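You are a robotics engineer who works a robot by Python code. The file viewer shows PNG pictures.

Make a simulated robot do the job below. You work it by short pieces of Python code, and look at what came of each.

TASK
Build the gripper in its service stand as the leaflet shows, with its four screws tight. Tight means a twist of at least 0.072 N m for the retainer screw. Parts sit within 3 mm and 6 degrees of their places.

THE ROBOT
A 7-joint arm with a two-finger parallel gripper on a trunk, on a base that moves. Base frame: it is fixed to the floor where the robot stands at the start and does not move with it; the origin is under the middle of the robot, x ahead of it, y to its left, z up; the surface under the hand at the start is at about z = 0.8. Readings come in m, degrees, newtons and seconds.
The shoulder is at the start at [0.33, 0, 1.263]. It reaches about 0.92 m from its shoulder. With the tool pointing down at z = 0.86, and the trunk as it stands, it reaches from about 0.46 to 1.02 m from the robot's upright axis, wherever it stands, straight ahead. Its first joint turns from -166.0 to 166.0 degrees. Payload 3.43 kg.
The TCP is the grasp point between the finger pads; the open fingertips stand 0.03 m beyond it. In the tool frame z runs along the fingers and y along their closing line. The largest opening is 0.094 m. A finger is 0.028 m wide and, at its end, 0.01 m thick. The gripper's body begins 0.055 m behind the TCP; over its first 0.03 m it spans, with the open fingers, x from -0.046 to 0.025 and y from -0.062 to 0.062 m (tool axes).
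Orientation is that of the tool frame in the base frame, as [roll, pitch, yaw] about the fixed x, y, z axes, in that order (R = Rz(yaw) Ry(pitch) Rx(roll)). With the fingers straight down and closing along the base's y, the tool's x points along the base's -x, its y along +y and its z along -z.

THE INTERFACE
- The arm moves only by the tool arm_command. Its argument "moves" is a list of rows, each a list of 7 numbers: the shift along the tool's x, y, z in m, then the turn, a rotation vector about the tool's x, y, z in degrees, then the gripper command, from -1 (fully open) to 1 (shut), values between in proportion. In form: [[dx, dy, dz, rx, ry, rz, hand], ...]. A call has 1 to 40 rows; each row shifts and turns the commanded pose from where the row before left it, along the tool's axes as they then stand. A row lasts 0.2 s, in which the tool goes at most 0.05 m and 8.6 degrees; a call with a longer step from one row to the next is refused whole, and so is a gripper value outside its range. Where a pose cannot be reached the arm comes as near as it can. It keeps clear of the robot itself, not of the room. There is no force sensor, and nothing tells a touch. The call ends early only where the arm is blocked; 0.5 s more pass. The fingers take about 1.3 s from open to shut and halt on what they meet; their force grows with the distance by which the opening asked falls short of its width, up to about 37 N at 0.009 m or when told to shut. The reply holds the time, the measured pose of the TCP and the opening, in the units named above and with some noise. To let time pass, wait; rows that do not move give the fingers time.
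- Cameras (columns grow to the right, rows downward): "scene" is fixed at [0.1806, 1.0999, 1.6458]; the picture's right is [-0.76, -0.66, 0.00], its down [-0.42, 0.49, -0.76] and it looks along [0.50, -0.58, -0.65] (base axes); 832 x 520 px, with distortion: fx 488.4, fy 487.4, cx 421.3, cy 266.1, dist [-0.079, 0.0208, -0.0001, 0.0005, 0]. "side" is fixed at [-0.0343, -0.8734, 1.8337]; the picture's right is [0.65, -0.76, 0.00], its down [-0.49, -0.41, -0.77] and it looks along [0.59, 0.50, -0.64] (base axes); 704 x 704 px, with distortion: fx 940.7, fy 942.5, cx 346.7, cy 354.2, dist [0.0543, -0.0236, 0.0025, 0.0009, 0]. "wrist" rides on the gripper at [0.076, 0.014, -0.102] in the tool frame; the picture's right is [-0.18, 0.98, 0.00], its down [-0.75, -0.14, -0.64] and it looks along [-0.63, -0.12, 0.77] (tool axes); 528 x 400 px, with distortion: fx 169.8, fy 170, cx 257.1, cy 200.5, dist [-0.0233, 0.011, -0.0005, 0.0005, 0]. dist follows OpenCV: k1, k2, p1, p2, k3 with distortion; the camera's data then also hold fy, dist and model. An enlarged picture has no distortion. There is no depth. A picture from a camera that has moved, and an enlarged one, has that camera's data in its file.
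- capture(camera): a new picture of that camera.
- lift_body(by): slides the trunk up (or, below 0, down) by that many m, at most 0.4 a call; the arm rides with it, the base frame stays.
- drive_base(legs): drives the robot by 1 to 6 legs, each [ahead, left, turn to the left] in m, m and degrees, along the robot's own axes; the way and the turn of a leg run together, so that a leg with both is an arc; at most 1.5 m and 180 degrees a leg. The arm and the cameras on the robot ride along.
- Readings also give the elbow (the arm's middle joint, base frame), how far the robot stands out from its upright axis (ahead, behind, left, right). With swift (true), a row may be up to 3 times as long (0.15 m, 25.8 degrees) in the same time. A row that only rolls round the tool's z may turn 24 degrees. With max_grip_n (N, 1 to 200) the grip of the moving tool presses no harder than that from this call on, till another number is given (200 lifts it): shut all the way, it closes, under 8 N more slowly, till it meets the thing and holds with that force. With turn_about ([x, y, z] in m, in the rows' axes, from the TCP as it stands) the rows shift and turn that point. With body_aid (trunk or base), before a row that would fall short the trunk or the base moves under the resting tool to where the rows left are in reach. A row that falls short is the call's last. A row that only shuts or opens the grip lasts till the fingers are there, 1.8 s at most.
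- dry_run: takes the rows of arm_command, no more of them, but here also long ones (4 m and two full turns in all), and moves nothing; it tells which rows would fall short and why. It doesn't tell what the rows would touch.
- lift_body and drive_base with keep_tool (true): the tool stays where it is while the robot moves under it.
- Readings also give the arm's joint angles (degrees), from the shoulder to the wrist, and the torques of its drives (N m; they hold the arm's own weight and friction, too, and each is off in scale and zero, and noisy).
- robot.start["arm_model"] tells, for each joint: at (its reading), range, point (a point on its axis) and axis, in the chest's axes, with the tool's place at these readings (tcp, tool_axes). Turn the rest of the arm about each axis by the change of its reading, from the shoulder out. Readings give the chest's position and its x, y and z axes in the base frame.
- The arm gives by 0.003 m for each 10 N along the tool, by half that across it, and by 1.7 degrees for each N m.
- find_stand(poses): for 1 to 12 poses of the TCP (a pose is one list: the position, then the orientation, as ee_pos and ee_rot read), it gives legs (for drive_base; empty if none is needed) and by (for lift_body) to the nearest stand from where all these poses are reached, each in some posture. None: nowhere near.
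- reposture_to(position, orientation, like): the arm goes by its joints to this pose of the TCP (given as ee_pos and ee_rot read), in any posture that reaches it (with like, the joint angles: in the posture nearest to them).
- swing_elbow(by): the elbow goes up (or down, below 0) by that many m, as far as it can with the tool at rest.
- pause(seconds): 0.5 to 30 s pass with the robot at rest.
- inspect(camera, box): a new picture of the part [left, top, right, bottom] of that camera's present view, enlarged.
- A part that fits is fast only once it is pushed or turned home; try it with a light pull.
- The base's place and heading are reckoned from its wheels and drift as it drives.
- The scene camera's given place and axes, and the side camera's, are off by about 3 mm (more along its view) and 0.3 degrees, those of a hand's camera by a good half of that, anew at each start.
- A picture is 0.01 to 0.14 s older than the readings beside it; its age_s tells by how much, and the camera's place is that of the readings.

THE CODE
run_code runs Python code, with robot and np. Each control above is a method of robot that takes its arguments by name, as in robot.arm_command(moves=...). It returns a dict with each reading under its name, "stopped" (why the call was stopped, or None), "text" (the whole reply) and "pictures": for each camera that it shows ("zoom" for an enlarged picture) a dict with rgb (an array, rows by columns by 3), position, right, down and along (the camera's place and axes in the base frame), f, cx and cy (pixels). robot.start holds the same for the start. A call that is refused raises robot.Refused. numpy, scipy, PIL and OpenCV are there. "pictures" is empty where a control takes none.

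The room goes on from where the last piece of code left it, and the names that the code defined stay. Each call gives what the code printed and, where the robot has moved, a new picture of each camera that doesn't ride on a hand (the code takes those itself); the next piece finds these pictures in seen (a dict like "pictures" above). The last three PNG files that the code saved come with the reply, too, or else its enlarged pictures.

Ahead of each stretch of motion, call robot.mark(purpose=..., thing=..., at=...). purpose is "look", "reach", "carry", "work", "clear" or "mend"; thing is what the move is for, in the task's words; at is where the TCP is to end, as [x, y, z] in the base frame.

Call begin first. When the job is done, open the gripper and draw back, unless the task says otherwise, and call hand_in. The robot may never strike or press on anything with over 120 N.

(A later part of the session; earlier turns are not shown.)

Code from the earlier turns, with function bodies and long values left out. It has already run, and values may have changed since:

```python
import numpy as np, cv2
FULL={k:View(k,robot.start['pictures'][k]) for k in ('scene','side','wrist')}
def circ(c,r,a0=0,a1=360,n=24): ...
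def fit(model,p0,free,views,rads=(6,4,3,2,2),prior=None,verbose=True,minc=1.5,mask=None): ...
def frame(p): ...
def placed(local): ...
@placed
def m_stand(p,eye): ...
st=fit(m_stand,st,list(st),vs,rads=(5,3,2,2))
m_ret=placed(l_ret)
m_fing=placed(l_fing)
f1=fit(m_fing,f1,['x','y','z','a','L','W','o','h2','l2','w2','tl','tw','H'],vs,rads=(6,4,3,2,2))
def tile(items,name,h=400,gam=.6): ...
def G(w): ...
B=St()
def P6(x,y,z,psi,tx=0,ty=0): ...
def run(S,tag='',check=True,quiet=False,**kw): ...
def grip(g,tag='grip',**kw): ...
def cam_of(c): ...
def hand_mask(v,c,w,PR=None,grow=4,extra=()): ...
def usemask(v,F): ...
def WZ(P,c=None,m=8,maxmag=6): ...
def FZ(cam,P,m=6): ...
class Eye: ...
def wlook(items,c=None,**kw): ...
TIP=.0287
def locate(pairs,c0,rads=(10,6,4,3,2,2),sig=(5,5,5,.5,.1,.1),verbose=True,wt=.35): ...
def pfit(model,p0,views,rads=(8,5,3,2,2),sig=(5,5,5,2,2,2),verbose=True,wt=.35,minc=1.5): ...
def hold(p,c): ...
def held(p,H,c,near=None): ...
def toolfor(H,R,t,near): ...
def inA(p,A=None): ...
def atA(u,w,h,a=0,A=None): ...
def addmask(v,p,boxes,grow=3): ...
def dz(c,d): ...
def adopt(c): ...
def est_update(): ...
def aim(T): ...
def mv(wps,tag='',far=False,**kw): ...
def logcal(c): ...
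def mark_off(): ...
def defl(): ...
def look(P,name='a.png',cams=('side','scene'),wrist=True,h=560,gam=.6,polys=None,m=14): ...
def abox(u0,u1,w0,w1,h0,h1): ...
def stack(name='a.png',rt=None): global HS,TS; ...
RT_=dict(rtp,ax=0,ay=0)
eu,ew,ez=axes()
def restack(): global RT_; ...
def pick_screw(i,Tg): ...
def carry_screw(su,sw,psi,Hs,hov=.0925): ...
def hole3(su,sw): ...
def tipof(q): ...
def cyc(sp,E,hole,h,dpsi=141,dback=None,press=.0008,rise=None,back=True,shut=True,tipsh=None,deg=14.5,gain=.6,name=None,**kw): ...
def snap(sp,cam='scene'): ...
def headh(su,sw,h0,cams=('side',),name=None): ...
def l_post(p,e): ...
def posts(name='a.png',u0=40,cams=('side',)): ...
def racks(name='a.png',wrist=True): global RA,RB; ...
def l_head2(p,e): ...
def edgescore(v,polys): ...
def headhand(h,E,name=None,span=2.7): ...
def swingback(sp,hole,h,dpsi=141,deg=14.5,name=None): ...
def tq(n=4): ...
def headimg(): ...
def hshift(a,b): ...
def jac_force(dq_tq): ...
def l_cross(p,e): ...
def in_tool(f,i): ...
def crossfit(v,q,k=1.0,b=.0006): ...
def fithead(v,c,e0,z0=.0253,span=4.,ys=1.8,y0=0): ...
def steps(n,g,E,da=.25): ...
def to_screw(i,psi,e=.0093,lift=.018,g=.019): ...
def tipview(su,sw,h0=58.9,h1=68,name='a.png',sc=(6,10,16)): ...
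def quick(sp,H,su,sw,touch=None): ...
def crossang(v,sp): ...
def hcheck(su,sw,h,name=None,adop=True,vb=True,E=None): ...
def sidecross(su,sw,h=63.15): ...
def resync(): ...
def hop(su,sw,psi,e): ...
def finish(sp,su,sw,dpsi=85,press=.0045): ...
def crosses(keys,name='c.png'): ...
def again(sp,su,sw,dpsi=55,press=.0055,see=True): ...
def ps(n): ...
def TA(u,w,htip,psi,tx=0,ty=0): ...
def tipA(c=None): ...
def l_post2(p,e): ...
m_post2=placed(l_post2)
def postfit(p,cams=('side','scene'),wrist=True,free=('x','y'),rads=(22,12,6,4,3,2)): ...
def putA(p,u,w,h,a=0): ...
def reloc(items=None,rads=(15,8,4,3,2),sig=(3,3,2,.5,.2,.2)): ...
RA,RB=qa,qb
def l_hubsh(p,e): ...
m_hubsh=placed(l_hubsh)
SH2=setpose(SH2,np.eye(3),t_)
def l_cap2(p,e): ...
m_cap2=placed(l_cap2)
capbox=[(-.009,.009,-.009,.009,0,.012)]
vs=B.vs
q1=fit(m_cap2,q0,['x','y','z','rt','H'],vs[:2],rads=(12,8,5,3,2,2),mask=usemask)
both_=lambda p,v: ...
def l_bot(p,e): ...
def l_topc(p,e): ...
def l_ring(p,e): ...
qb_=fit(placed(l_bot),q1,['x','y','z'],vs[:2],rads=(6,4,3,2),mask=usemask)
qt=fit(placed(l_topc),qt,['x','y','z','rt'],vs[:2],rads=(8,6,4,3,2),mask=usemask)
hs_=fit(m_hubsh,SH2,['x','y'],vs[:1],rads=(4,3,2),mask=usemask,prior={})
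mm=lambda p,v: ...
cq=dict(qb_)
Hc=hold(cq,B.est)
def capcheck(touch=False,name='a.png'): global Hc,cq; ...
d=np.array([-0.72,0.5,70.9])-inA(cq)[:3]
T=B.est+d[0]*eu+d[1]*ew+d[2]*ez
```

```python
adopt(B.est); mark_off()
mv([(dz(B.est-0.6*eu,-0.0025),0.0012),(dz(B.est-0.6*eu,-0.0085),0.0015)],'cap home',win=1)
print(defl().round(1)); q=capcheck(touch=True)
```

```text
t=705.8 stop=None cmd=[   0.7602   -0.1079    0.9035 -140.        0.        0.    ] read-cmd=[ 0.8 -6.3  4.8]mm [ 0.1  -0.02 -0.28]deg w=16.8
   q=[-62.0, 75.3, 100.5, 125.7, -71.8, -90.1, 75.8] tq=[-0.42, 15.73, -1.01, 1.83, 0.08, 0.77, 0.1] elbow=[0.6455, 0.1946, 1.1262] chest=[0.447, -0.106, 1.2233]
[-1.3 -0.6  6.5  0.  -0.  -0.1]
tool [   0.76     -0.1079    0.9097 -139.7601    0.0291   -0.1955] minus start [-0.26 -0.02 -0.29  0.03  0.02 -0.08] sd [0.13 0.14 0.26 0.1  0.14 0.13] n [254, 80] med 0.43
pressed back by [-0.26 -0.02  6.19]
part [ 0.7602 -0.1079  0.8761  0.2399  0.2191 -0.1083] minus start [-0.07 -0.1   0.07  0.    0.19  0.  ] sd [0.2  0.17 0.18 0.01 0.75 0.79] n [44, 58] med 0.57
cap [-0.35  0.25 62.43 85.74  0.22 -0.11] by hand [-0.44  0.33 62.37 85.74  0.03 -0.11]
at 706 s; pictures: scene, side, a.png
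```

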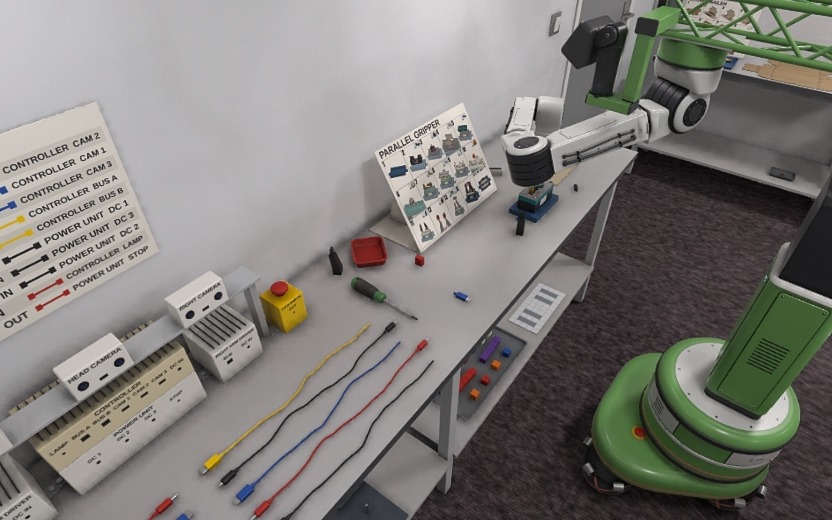

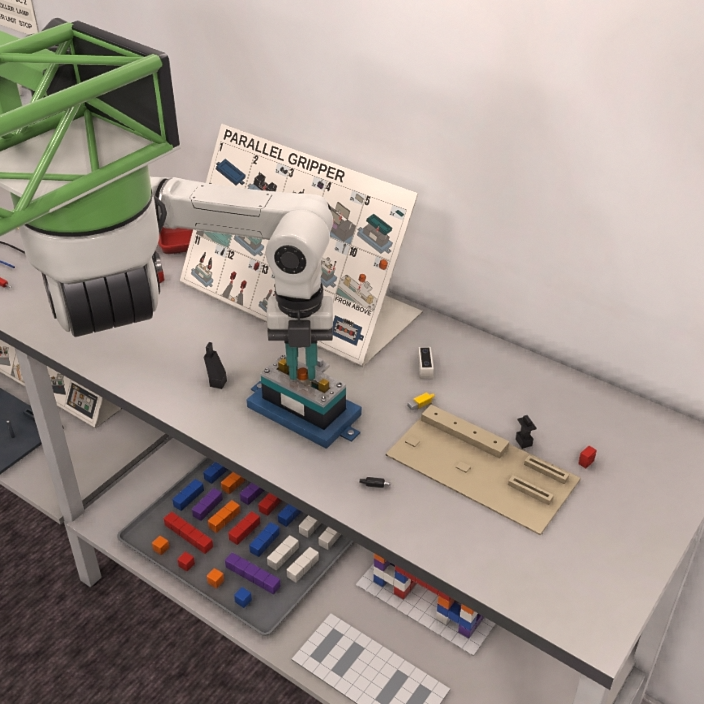

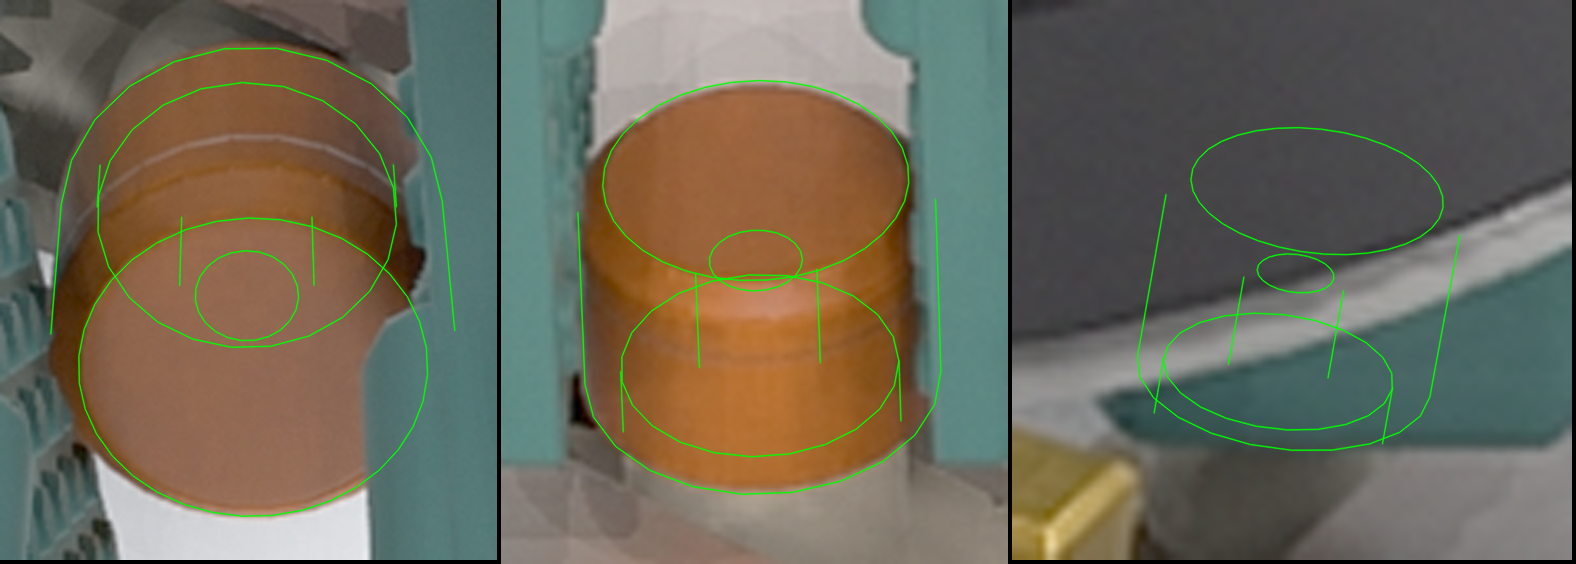

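```python
z0=B.est[2]
T=B.cmd+B.err; T[2]=z0+0.0022
mv([(T,0.003)],'light pull',win=1)
print(defl().round(1)); q=capcheck(touch=True); stack(None)
vs=[FZ('side',m_ret(RT_,FULL['side']))]; print(inA(pfit(m_ret,RT_,vs,sig=(.3,.3,2,.2,.5,.5),rads=(8,5,3,2))))
```

```text
t=706.8 stop=None cmd=[   0.7602   -0.1079    0.9119 -140.        0.        0.    ] read-cmd=[ 2.6 -6.5 -2.7]mm [ 0.1  -0.09 -0.21]deg w=16.8
   q=[-62.0, 75.4, 100.3, 125.7, -72.1, -90.2, 75.8] tq=[0.33, 19.64, -7.69, 3.78, -1.61, 0.22, 0.02] elbow=[0.6455, 0.1946, 1.1262] chest=[0.4473, -0.1046, 1.223]
[-0.4 -0.4 -0.9  0.  -0.  -0.1]
tool [   0.7605   -0.1081    0.9106 -139.8032    0.0168   -0.1197] minus start [ 0.32 -0.26 -1.31 -0.01  0.01 -0.01] sd [0.13 0.14 0.25 0.1  0.14 0.13] n [260, 82] med 0.44
pressed back by [ 0.32 -0.26 -1.31]
part [ 0.7606 -0.1081  0.877   0.1968  0.1947  0.0854] minus start [-0.18 -0.06  0.07  0.    0.18  0.12] sd [0.2  0.16 0.18 0.01 0.75 0.8 ] n [45, 58] med 0.51
cap [-0.1   0.66 63.33 85.7   0.19  0.09] by hand [-0.15  0.84 63.26 85.7   0.01 -0.04]
housing [-0.79  0.68 -0.   -0.5  -0.   -0.  ] tray [-0.5   0.45 38.22 -0.3   0.03  0.02]
part [  0.7603  -0.1076   0.8667 -85.8309  -0.0098  -0.0859] minus start [-0.1   0.13 -0.06 -0.01  0.03 -0.05] sd [0.23 0.21 0.28 0.14 0.25 0.16] n [225] med 0.30
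[-0.7   0.37 52.98 -0.33 -0.01 -0.09]
at 707 s; pictures: scene, side, a.png
```

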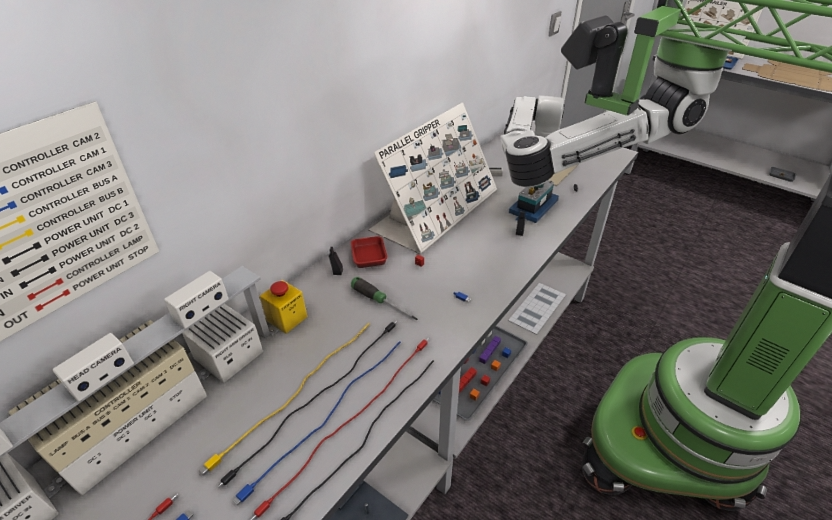

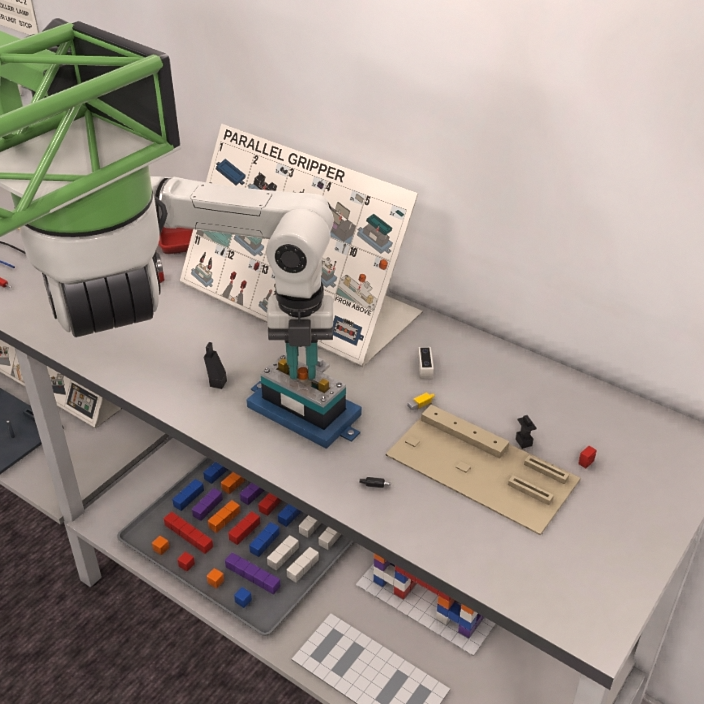

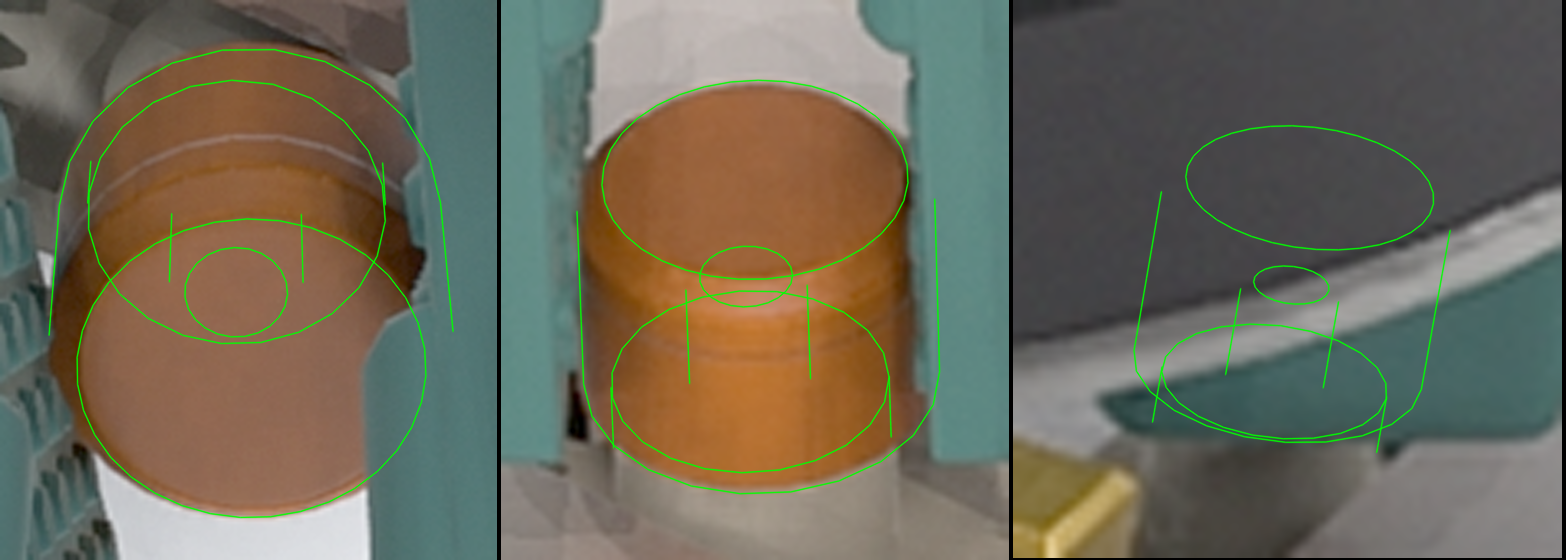

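```python
T=B.cmd+B.err; T[2]=z0-0.0005
robot.mark(purpose='clear',thing='orange cap',at=[float(x) for x in dz(T,0.03)[:3]])
S=np.array([np.r_[aim(T),1.0],np.r_[aim(T),G(0.036)]]); run(S,'let go cap',quiet=True); est_update(); print(B.r['width'])
CAP=dict(q)
def grasp_f(p,psi,htip=40,x=3):
    R,t=frame(p); t=t+R@np.array([x,0,htip])/1000; return P6(t[0],t[1],t[2]+TIP,psi)
Tg=grasp_f(f1,f1['a']-180)
robot.mark(purpose='reach',thing='black finger',at=[float(x) for x in Tg[:3]])
w1=dz(B.est,0.028); w2=Tg.copy(); w2[2]=0.903+TIP
mv([(w1,0.014),(w2,0.04,None,8),(dz(Tg,0.016),0.014)],'to f1',far=True)
prs=wlook([(m_fing,f1),(m_stand,st)],m=14)
c=locate(prs,B.est,rads=(25,15,8,4,3,2),sig=(3,3,2,.5,.2,.2)); logcal(c); adopt(c); mark_off()
vs=[FZ(k,m_fing(f1,FULL[k])) for k in ('side','scene')]
tile([(m_fing,f1,prs[0][0])]+[(m_fing,f1,v) for v in vs],'a.png',600)
print((Tg-B.est).round(4))
look(abox(-60,70,-30,50,55,90),'b.png',wrist=False)
```

```text
0.0358
t=711.4 stop=None cmd=[  0.7161   0.0476   0.8882 -65.4277   0.       0.    ] read-cmd=[ 0.5 -4.5 -0.1]mm [ 0.03 -0.06 -0.36]deg w=35.8
   q=[-94.1, 71.3, 101.7, 126.1, -68.1, -91.6, 32.8] tq=[-0.39, 18.43, -5.75, 4.71, -1.22, 0.44, 0.08] elbow=[0.4539, 0.2456, 1.0948] chest=[0.4475, -0.1065, 1.2218]
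tool [  0.7141   0.0473   0.8891 -65.1014  -0.0289  -0.1999] minus start [-1.97 -0.28  0.9   0.33 -0.03 -0.2 ] sd [0.15 0.34 0.62 0.37 0.14 0.12] n [139, 15] med 0.56
[ 0.002   0.0003 -0.0169 -0.3263  0.0289  0.1999]
at 711 s; pictures: scene, side, a.png, b.png
```

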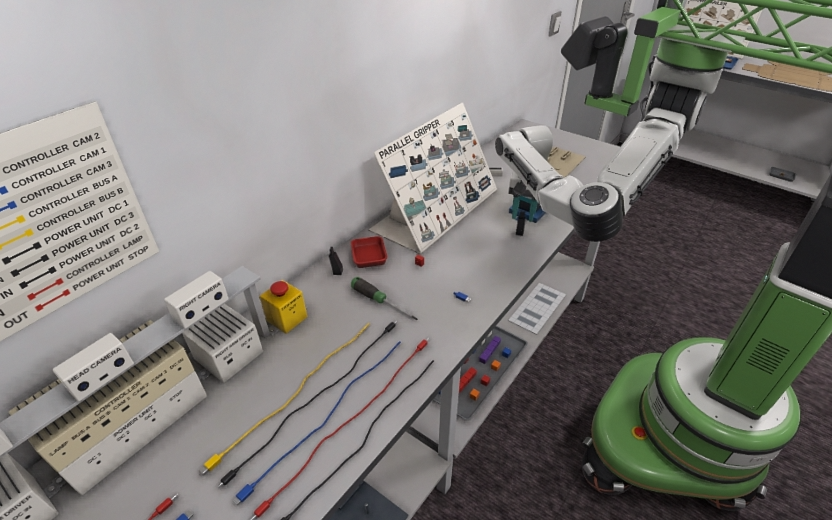

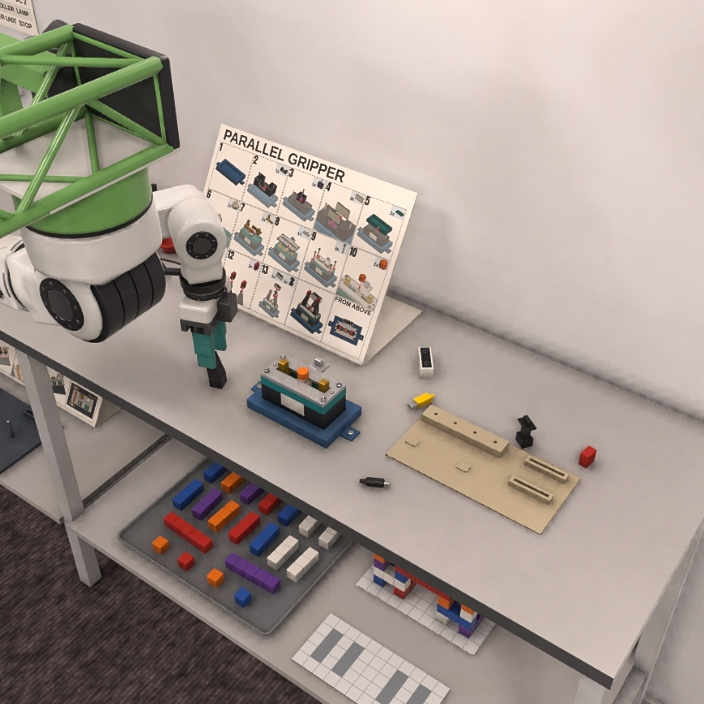

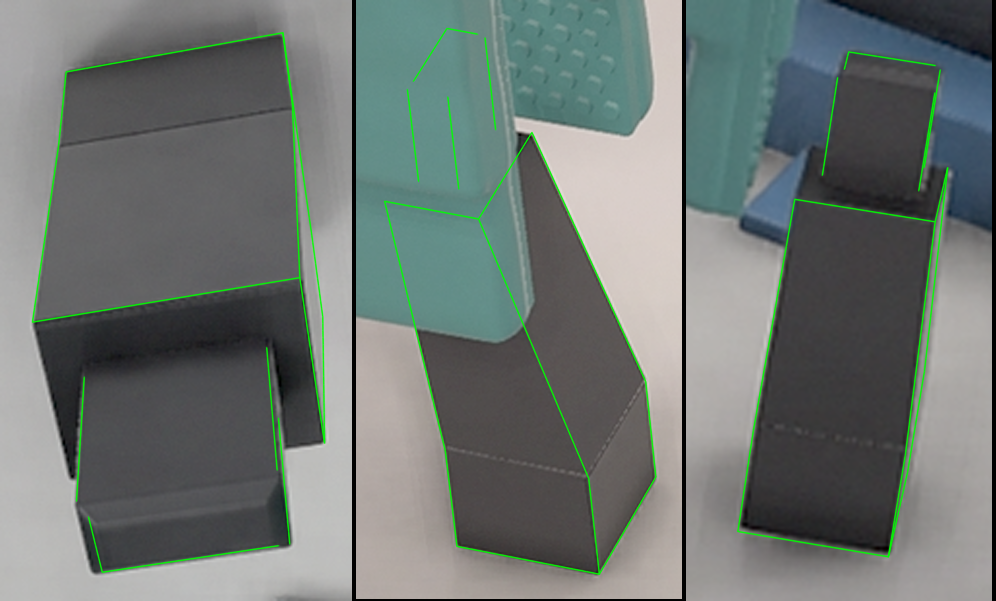

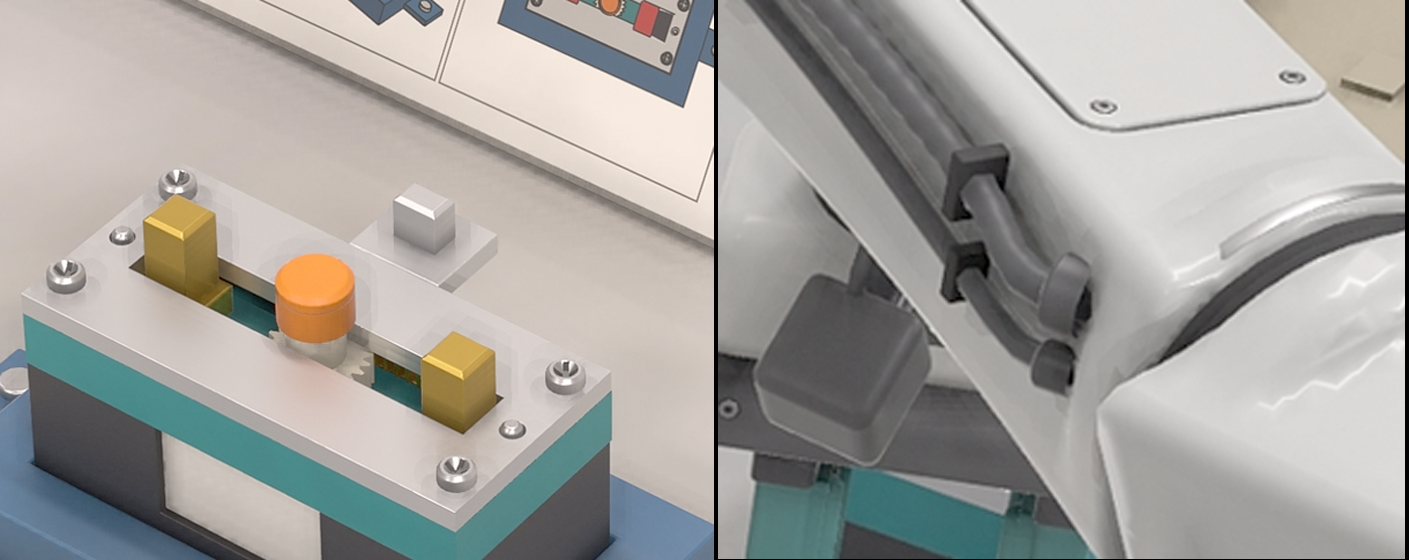

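```python
mv([(dz(Tg,0.006),0.007),(Tg,0.004)],'down on f1',win=1.5,quiet=True)
prs=wlook([(m_fing,f1)],m=14)
c=locate(prs,B.est,rads=(15,8,4,3,2),sig=(2,2,1,.5,.1,.1)); logcal(c); adopt(c); mark_off(); print((Tg-B.est).round(4))
grip(1.0,max_grip_n=200)
def vis_mask(v,c,grow=2,open_=0.002): v.m=hand_mask(v,c,B.r['width']+open_,grow=grow); return v
vs=[vis_mask(WZ(m_fing(f1,Eye(cam_of(B.est)[0])),m=14),B.est)]+[FZ(k,m_fing(f1,FULL[k])) for k in('side','scene')]
fq=pfit(m_fing,f1,vs,sig=(1.5,1.5,.5,1,1,1),rads=(14,8,4,3,2))
Hf=hold(fq,B.est); print(Hf[1]*1000)
tile([(m_fing,fq,v) for v in vs],'a.png',600)
```

```text
tool [  0.7164   0.0482   0.8716 -65.1253  -0.001   -0.0452] minus start [ 0.36  0.58 -0.64  0.3  -0.   -0.05] sd [0.11 0.33 0.57 0.39 0.09 0.08] n [135] med 0.59
[-0.0004 -0.0006  0.0006 -0.3024  0.001   0.0452]
t=713.6 stop=None cmd=[  0.7164   0.0482   0.8716 -65.7539   0.0289   0.1999] read-cmd=[ 2.8 -5.9 -2.5]mm [ 0.35 -0.48 -0.18]deg w=19.7
   q=[-94.1, 70.0, 103.6, 124.1, -66.4, -90.3, 34.0] tq=[-0.5, 18.68, -5.77, 5.03, -1.22, 0.34, 0.06] elbow=[0.4543, 0.2429, 1.0871] chest=[0.4476, -0.1065, 1.2218]
part [  0.7179   0.0452   0.8036 115.1398   0.0836  -0.179 ] minus start [ 0.56  0.35  0.03  0.57  0.08 -0.18] sd [0.15 0.2  0.25 0.57 0.55 0.25] n [50, 60, 64] med 0.30
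[-3.2712  0.0171 68.0318]
at 714 s; pictures: scene, side, a.png
```

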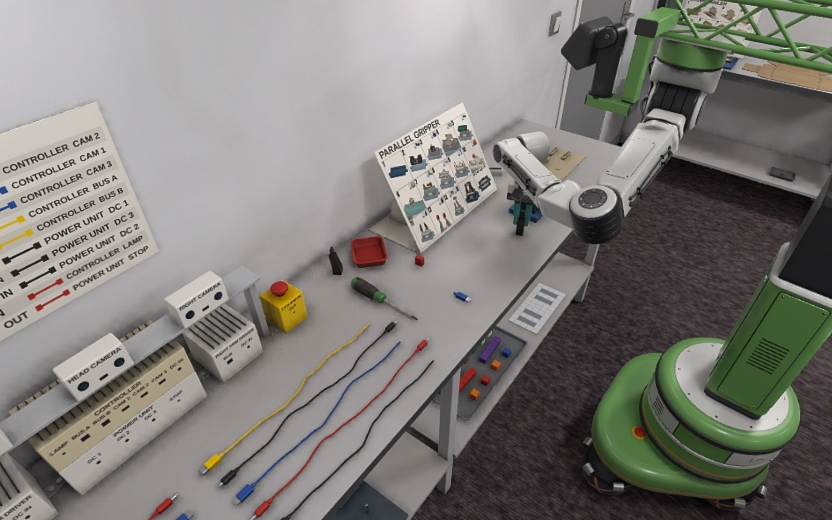

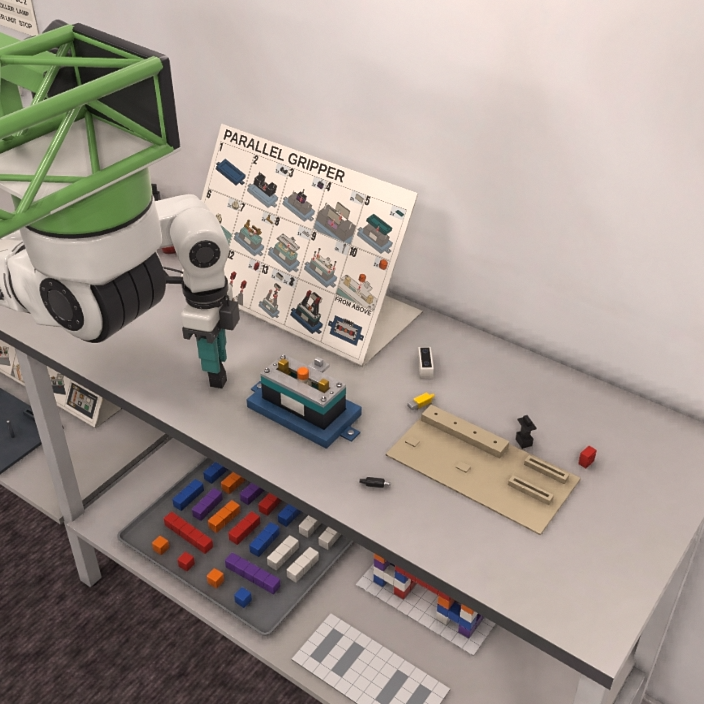

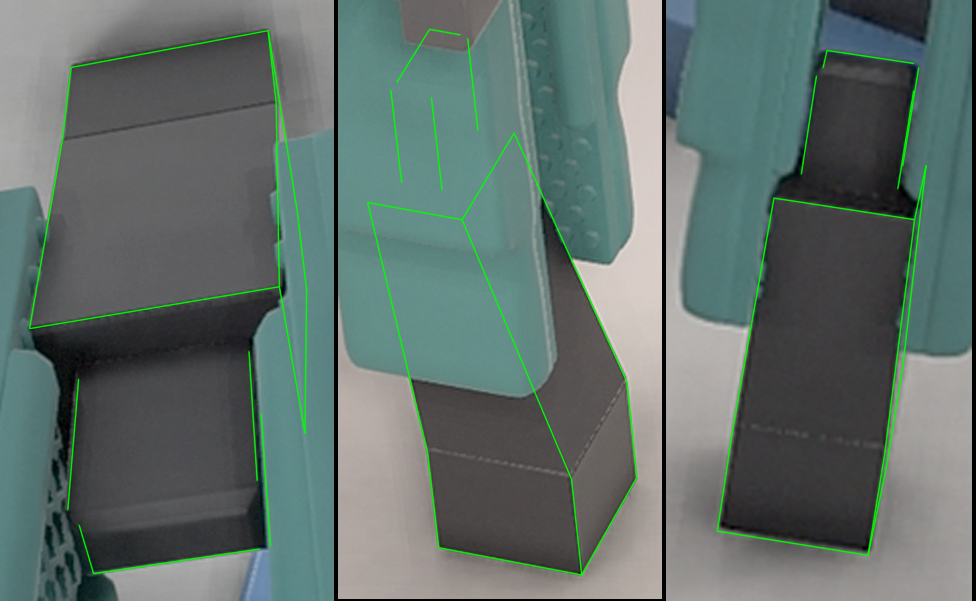

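```python
restack(); qb,vb=postfit(RB,cams=('side',),wrist=False); print('post',inA(qb),'ret',inA(RT_))
pu,pw=inA(RB)[:2]
T=toolfor(Hf,*atA(pu,pw,79,179.7),-85); print(T)
robot.mark(purpose='carry',thing='black finger onto the right rack post',at=[float(x) for x in dz(T,-0.02)[:3]])
w1=dz(B.est,0.05); w2=P6(0.73,0.01,T[2]+0.012,-70); w3=dz(T,0.014); w3[1]+=0.01
mv([(w1,0.025),(w2,0.035),(w3,0.04),(dz(T,0.005),0.01),(T,0.004)],'f1 to post',far=True)
fbox=[(-.011,.011,-.011,.011,0,.02),(-.011,.016,-.011,.011,.018,.062),(.005,.013,-.007,.007,.06,.082)]
def gcheck(model,p,H,boxes,extra=None,touch=False,name='a.png',cams=('side','scene'),refs=None,refmask=(),psig=(1.5,1.5,1.5,1,1,1),use=None,prads=(12,8,5,3,2,2),h=600,grow=2):
    exp=B.cmd+B.err; B.est=exp.copy()
    if touch: B.est[2]+=max(defl()[2],0)/1000
    hp=held(p,H,B.est); prs=wlook(refs or [(m_ret,RT_),(m_stand,st)])
    for v,_,_ in prs:
        addmask(v,hp,boxes,6)
        for pp,bb in refmask: addmask(v,pp,bb,4)
    c=locate(prs,B.est,rads=(20,12,6,4,3,2),sig=(3,3,2,.5,.2,.2))
    if touch: B.est=c; print('pressed back by',((c-exp)[:3]*1000).round(2))
    else: logcal(c); adopt(c); mark_off()
    hp=held(p,H,c); ex=extra or (lambda v:[])
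    P=model(hp,FULL['side'])+ex(FULL['side'])
    vs=[WZ(P,m=10)]+[FZ(k,P) for k in cams]
    for v in vs: vis_mask(v,c,grow)
    q=pfit(model,hp,[vs[i] for i in (use or range(len(vs)))],sig=psig,rads=prads); print('part',inA(q),'by hand',inA(hp))
    tile([(lambda p,v:model(p,v)+ex(v),q,v) for v in vs],name,h); B.vs=vs; B.prs=prs
    return q
q=gcheck(m_fing,fq,Hf,fbox,lambda v:m_post2(RB,v),use=(0,1))
```

```text
x=763.21(0.05) y=-148.56(0.07) | n [70] med 0.28
post [ 40.42   0.08  42.7  179.7    0.     0.  ] ret [-0.68  0.26 53.04 -0.35 -0.04 -0.04]
[  0.7629  -0.1452   0.9607 -86.0679  -0.1895  -0.1383]
t=716.4 stop=None cmd=[  0.7629  -0.1452   0.9607 -86.0679  -0.1895  -0.1383] read-cmd=[ 3.1 -4.6 -2.5]mm [ 0.27  0.21 -0.16]deg w=19.7
   q=[-54.7, 75.6, 93.2, 126.4, -76.2, -95.8, 15.3] tq=[-0.04, 19.35, -6.61, 3.59, -1.26, 0.26, 0.0] elbow=[0.6815, 0.1714, 1.1378] chest=[0.4485, -0.1058, 1.2318]
tool [  0.7646  -0.1446   0.96   -85.8466  -0.2101  -0.1791] minus start [ 1.7   0.63 -0.69  0.22 -0.02 -0.04] sd [0.34 0.31 0.62 0.17 0.17 0.18] n [208, 49] med 0.36
part [ 0.7652 -0.1476  0.8924 94.5019 -0.0778 -0.0798] minus start [ 0.16  0.49  0.42  0.08 -0.04 -0.1 ] sd [0.16 0.16 0.23 0.57 0.5  0.22] n [50, 61] med 0.20
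part [  39.61    2.13   78.74 -180.     -0.08   -0.08] by hand [ 40.08   1.93  78.31 179.92  -0.04   0.02]
at 716 s; pictures: scene, side, a.png
```

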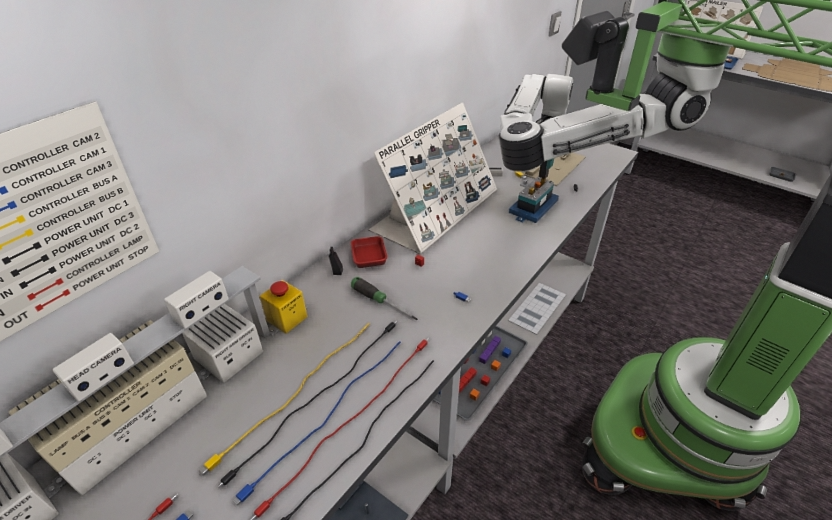

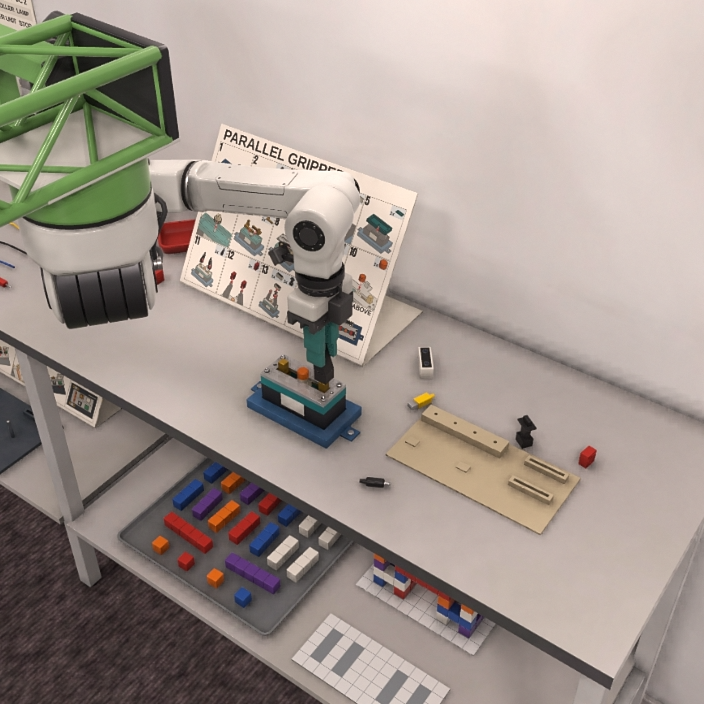

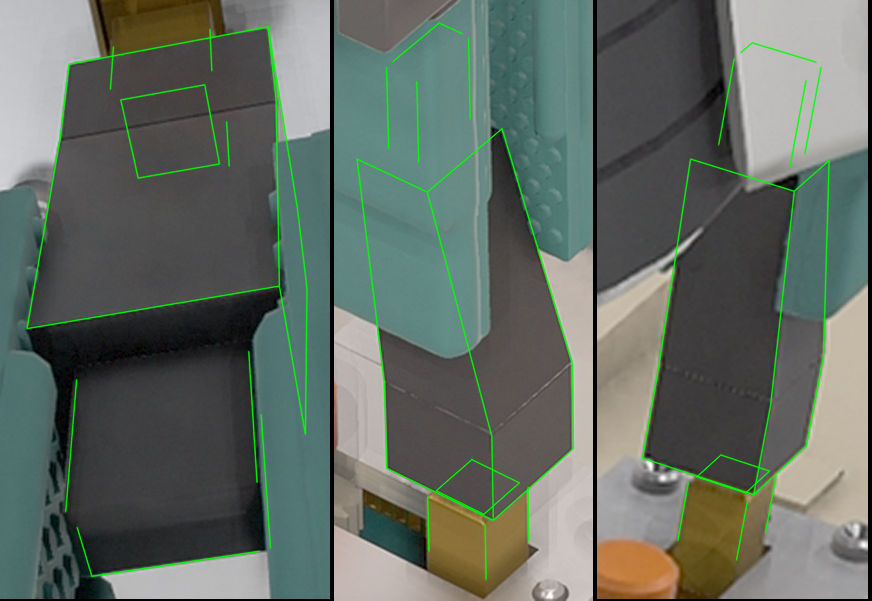

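```python
fq=q; Hf=hold(fq,B.est)
def nudge(p,u,w,h,a=None,lead=.0012,v=.0015,tag='nudge',gain=1.0,**kw):
    s=inA(p); d=(np.array([u,w,h])-s[:3])*[gain,gain,1]; T=B.cmd+B.err+d[0]*eu+d[1]*ew+d[2]*ez
    if a is not None: T[3]+=(a-s[3]+180)%360-180
    return mv([(dz(T,lead),v),(T,.0008)],tag,win=1.5,**kw)
nudge(fq,40.4,0.05,75.8,179.7)
q=gcheck(m_fing,fq,Hf,fbox,lambda v:m_post2(RB,v),use=(0,1))
```

```text
t=717.7 stop=None cmd=[  0.7626  -0.1455   0.9571 -86.3679  -0.1895  -0.1383] read-cmd=[ 1.3 -5.2 -0.8]mm [ 0.07  0.01 -0.17]deg w=19.7
   q=[-54.7, 75.4, 93.5, 126.7, -75.9, -95.8, 15.4] tq=[0.11, 19.45, -6.33, 3.73, -1.23, 0.25, 0.0] elbow=[0.6823, 0.1691, 1.1394] chest=[0.4485, -0.1057, 1.2318]
tool [  0.7621  -0.1456   0.9579 -86.2456  -0.2118  -0.2298] minus start [-0.45 -0.08  0.82 -0.1  -0.   -0.05] sd [0.33 0.31 0.61 0.18 0.17 0.18] n [208, 45] med 0.37
part [ 0.7628 -0.1486  0.8904 94.1861 -0.049  -0.0579] minus start [-0.02  0.07  0.13  0.08  0.08  0.02] sd [0.16 0.17 0.24 0.57 0.53 0.22] n [50, 61] med 0.21
part [ 40.38  -0.38  76.74 179.69  -0.05  -0.06] by hand [ 40.45  -0.37  76.62 179.61  -0.13  -0.08]
at 718 s; pictures: scene, side, a.png
```

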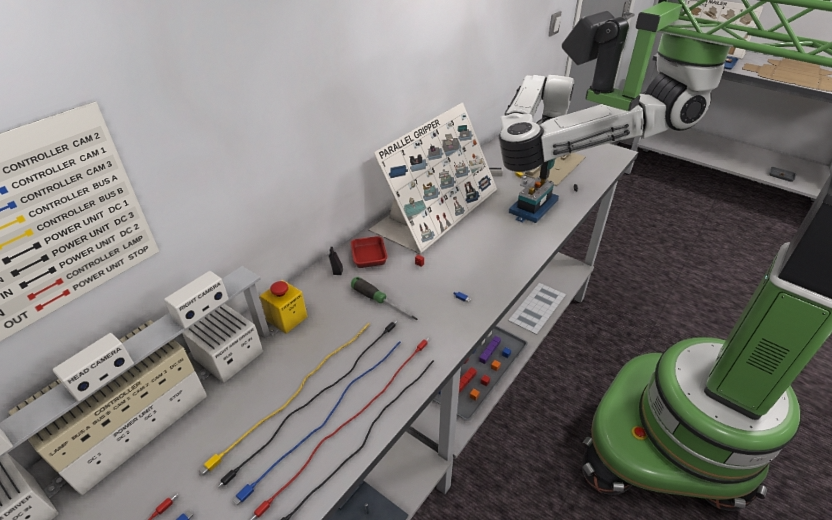

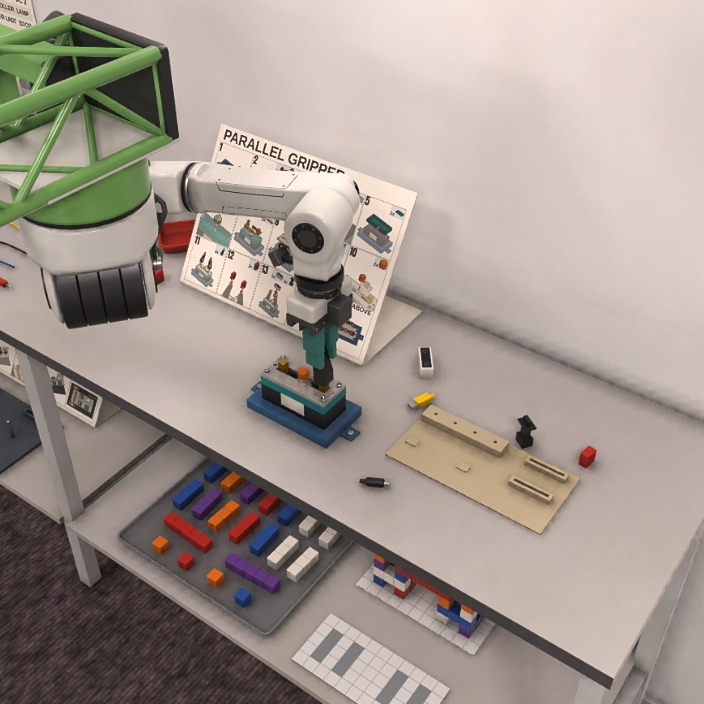

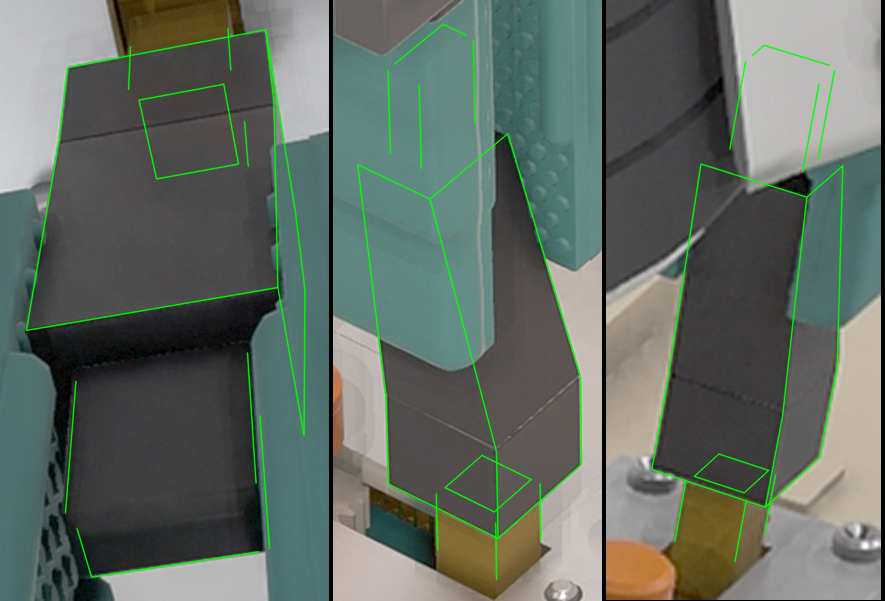

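```python
fq=q; Hf=hold(fq,B.est)
T=B.est+0.35*ew
mv([(dz(T,-0.002),0.001),(dz(T,-0.008),0.0017)],'finger down',win=1)
print(defl().round(1)); q=gcheck(m_fing,fq,Hf,fbox,lambda v:m_post2(RB,v),use=(0,1),touch=True)
```

```text
t=719.4 stop=None cmd=[  0.7625  -0.1456   0.9499 -86.3679  -0.1895  -0.1383] read-cmd=[ 2.6 -4.9 -1. ]mm [ 0.07  0.1  -0.07]deg w=19.7
   q=[-54.6, 74.9, 94.4, 126.1, -75.0, -95.3, 15.9] tq=[-0.57, 18.86, -6.58, 3.61, -0.91, 0.81, 0.08] elbow=[0.6802, 0.1688, 1.1348] chest=[0.4485, -0.1056, 1.2318]
[1.8 0.5 0.1 0.1 0.  0.1]
tool [  0.7634  -0.1458   0.9505 -86.2722  -0.2174  -0.2498] minus start [ 0.97 -0.23  0.45 -0.03 -0.01 -0.02] sd [0.31 0.28 0.57 0.17 0.17 0.18] n [208, 43] med 0.34
pressed back by [ 0.97 -0.23  0.59]
part [ 0.7641 -0.1489  0.8828 94.3757 -0.0129 -0.0597] minus start [-0.04 -0.14 -0.2   0.22  0.06 -0.01] sd [0.16 0.16 0.25 0.55 0.52 0.22] n [50, 62] med 0.30
part [ 40.83   0.89  69.13 179.88  -0.01  -0.06] by hand [ 40.7    0.93  69.33 179.66  -0.07  -0.05]
at 719 s; pictures: scene, side, a.png
```

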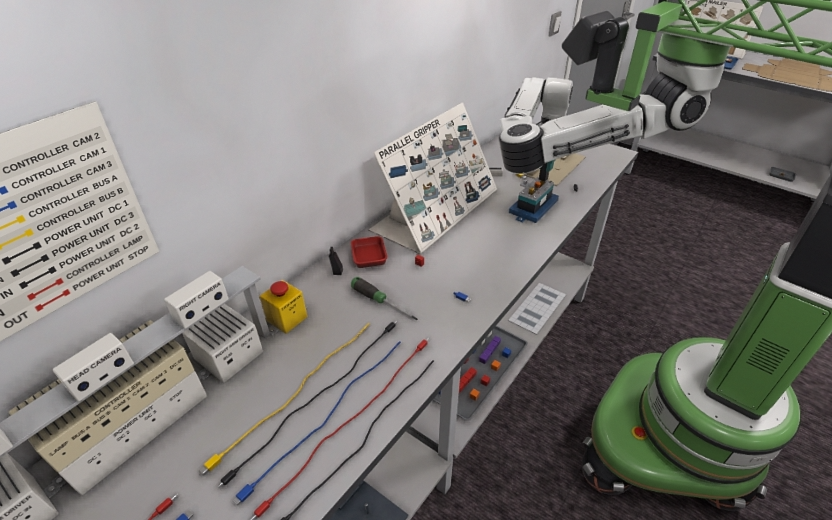

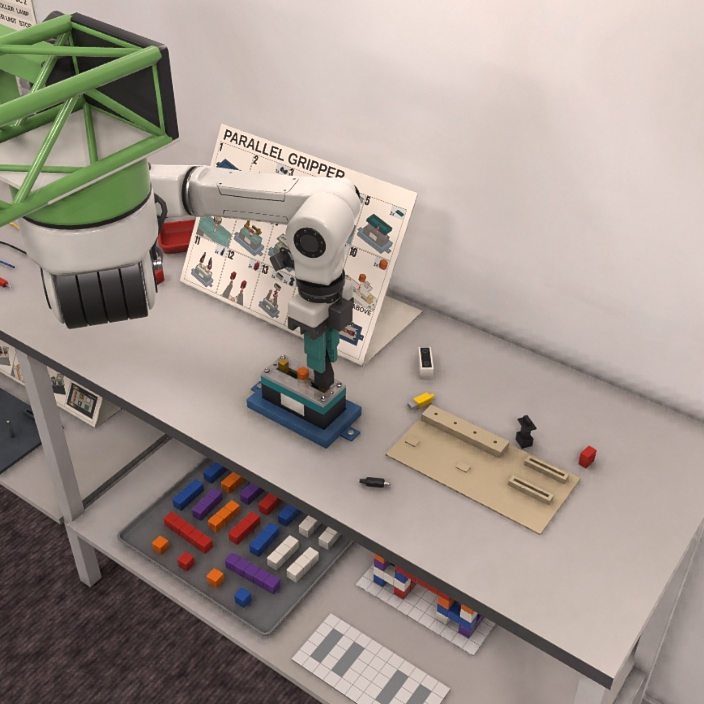

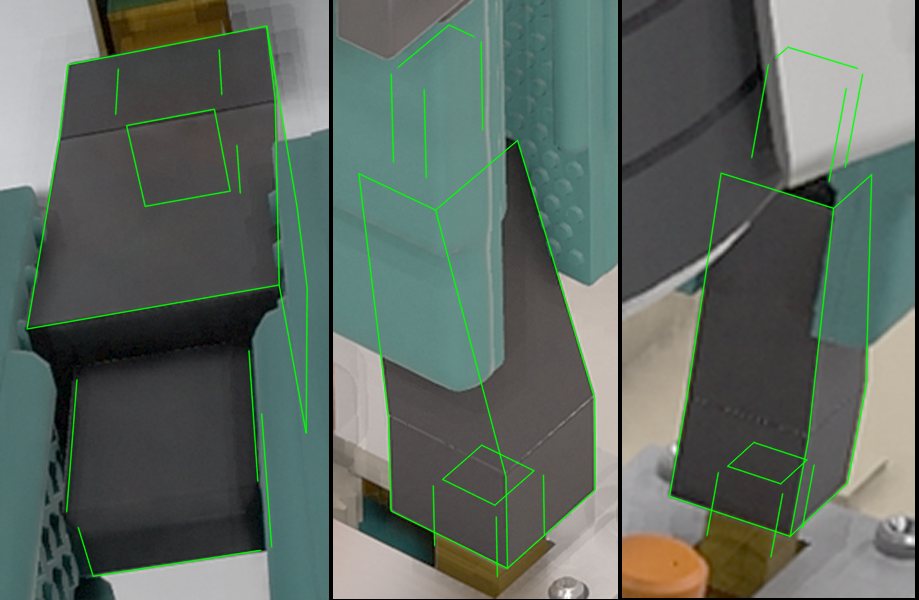

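```python
adopt(B.est); mark_off()
T=B.est-1.2*eu-0.7*ew
robot.mark(purpose='work',thing='press black finger home on its post',at=[float(x) for x in dz(T,-0.0098)[:3]])
mv([(dz(T,-0.005),0.002),(dz(T,-0.0158),0.002)],'finger home',win=1)
print(defl().round(1)); q=gcheck(m_fing,fq,Hf,fbox,None,use=(0,1),touch=True)
```

```text
t=721.4 stop=None cmd=[  0.7626  -0.1447   0.9347 -86.3679  -0.1895  -0.1383] read-cmd=[-0.2 -6.   4.4]mm [ 0.07 -0.1  -0.08]deg w=19.7
   q=[-55.3, 74.0, 95.6, 126.0, -73.5, -94.6, 16.4] tq=[0.46, 15.89, -0.48, 1.49, 0.53, 0.52, -0.01] elbow=[0.6767, 0.1685, 1.1299] chest=[0.4481, -0.1056, 1.2321]
[-1.4 -1.1  6.8 -0.  -0.2 -0.1]
tool [  0.7622  -0.1457   0.9409 -86.2952  -0.2588  -0.2759] minus start [-0.41 -1.03 -0.57 -0.02 -0.04 -0.03] sd [0.29 0.26 0.55 0.17 0.18 0.18] n [208, 37] med 0.39
pressed back by [-0.41 -1.03  6.24]
part [ 0.7629 -0.1486  0.8735 94.2285 -0.1659 -0.0503] minus start [ 0.    0.08  0.02  0.09 -0.07 -0.04] sd [0.16 0.16 0.24 0.55 0.49 0.21] n [50, 61] med 0.21
part [ 40.46  -0.23  59.79 179.73  -0.17  -0.05] by hand [ 40.54  -0.23  59.77 179.64  -0.09  -0.01]
at 721 s; pictures: scene, side, a.png
```

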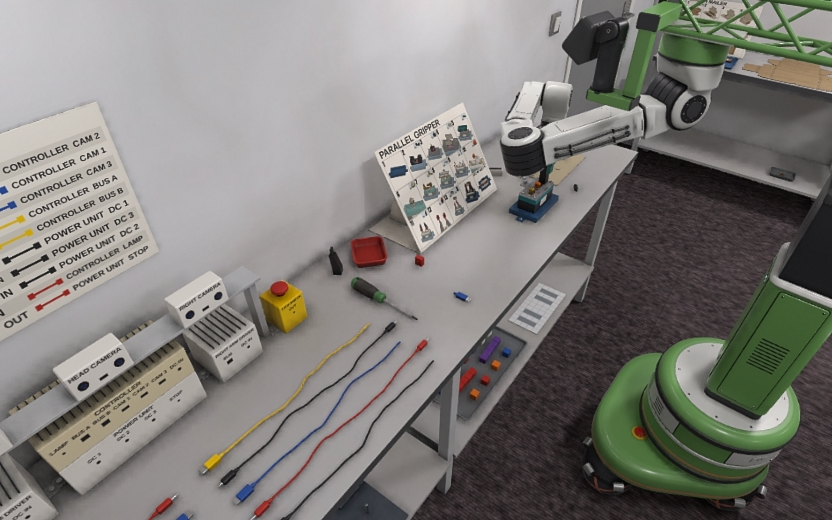

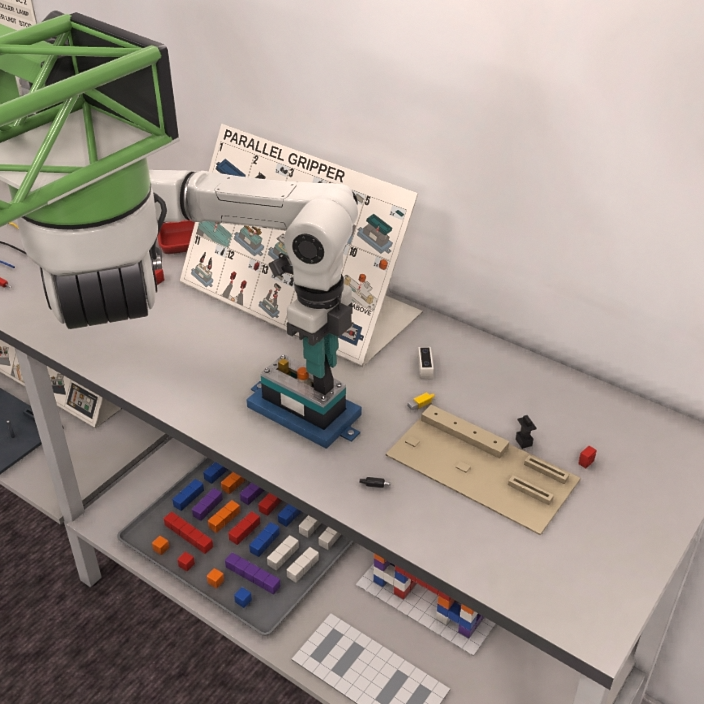

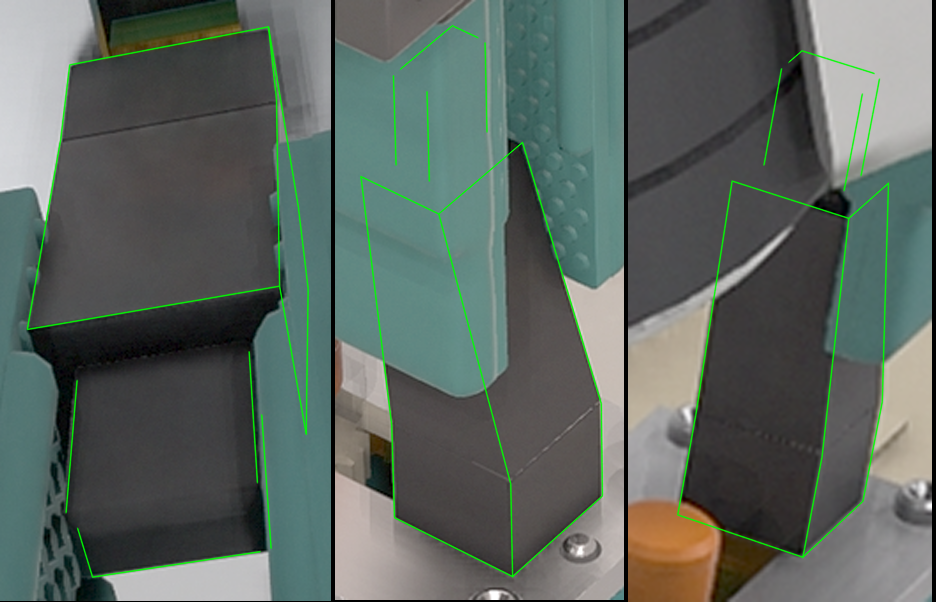

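```python
z0=B.est[2]
T=B.cmd+B.err-0.5*eu; T[2]=z0+0.002
mv([(T,0.003)],'light pull',win=1)
print(defl().round(1)); 
def lifted():
    v=FZ('side',m_ret(RT_,FULL['side'])); 
    for pp,bb in OCC: addmask(v,pp,bb,3)
    r=pfit(m_ret,RT_,[v],sig=(.3,.3,2,.2,.7,1),rads=(8,5,3,2),verbose=False); print('retainer',inA(r)); return r
OCC=[(q,fbox)]
q=gcheck(m_fing,fq,Hf,fbox,None,use=(0,1),touch=True); lifted(); print(tq() if False else '')
```

```text
t=722.6 stop=None cmd=[  0.7626  -0.1442   0.9429 -86.3679  -0.1895  -0.1383] read-cmd=[ 0.1 -5.4 -3. ]mm [ 0.17  0.02 -0.27]deg w=19.7
   q=[-55.6, 74.0, 95.5, 126.3, -73.6, -94.6, 16.5] tq=[-0.9, 18.88, -6.25, 4.43, -1.69, 0.15, 0.09] elbow=[0.6743, 0.1709, 1.1273] chest=[0.4486, -0.1057, 1.2316]
[-0.6 -1.  -1.3 -0.  -0.2 -0.2]
tool [  0.7621  -0.1444   0.9417 -86.2533  -0.2706  -0.286 ] minus start [-0.47 -0.21 -1.28  0.02 -0.05 -0.04] sd [0.3  0.26 0.56 0.18 0.18 0.18] n [205, 42] med 0.40
pressed back by [-0.47 -0.21 -1.28]
part [ 0.7627 -0.1474  0.8741 94.0688 -0.1351 -0.0938] minus start [-0.09  0.05 -0.14 -0.11 -0.03 -0.1 ] sd [0.17 0.17 0.25 0.56 0.52 0.22] n [50, 62] med 0.31
part [ 39.18  -0.3   60.36 179.57  -0.14  -0.09] by hand [ 39.23  -0.22  60.5  179.68  -0.1    0.  ]
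retainer [-0.66  0.3  53.08 -0.37  0.03 -0.16]
at 723 s; pictures: scene, side, a.png
```

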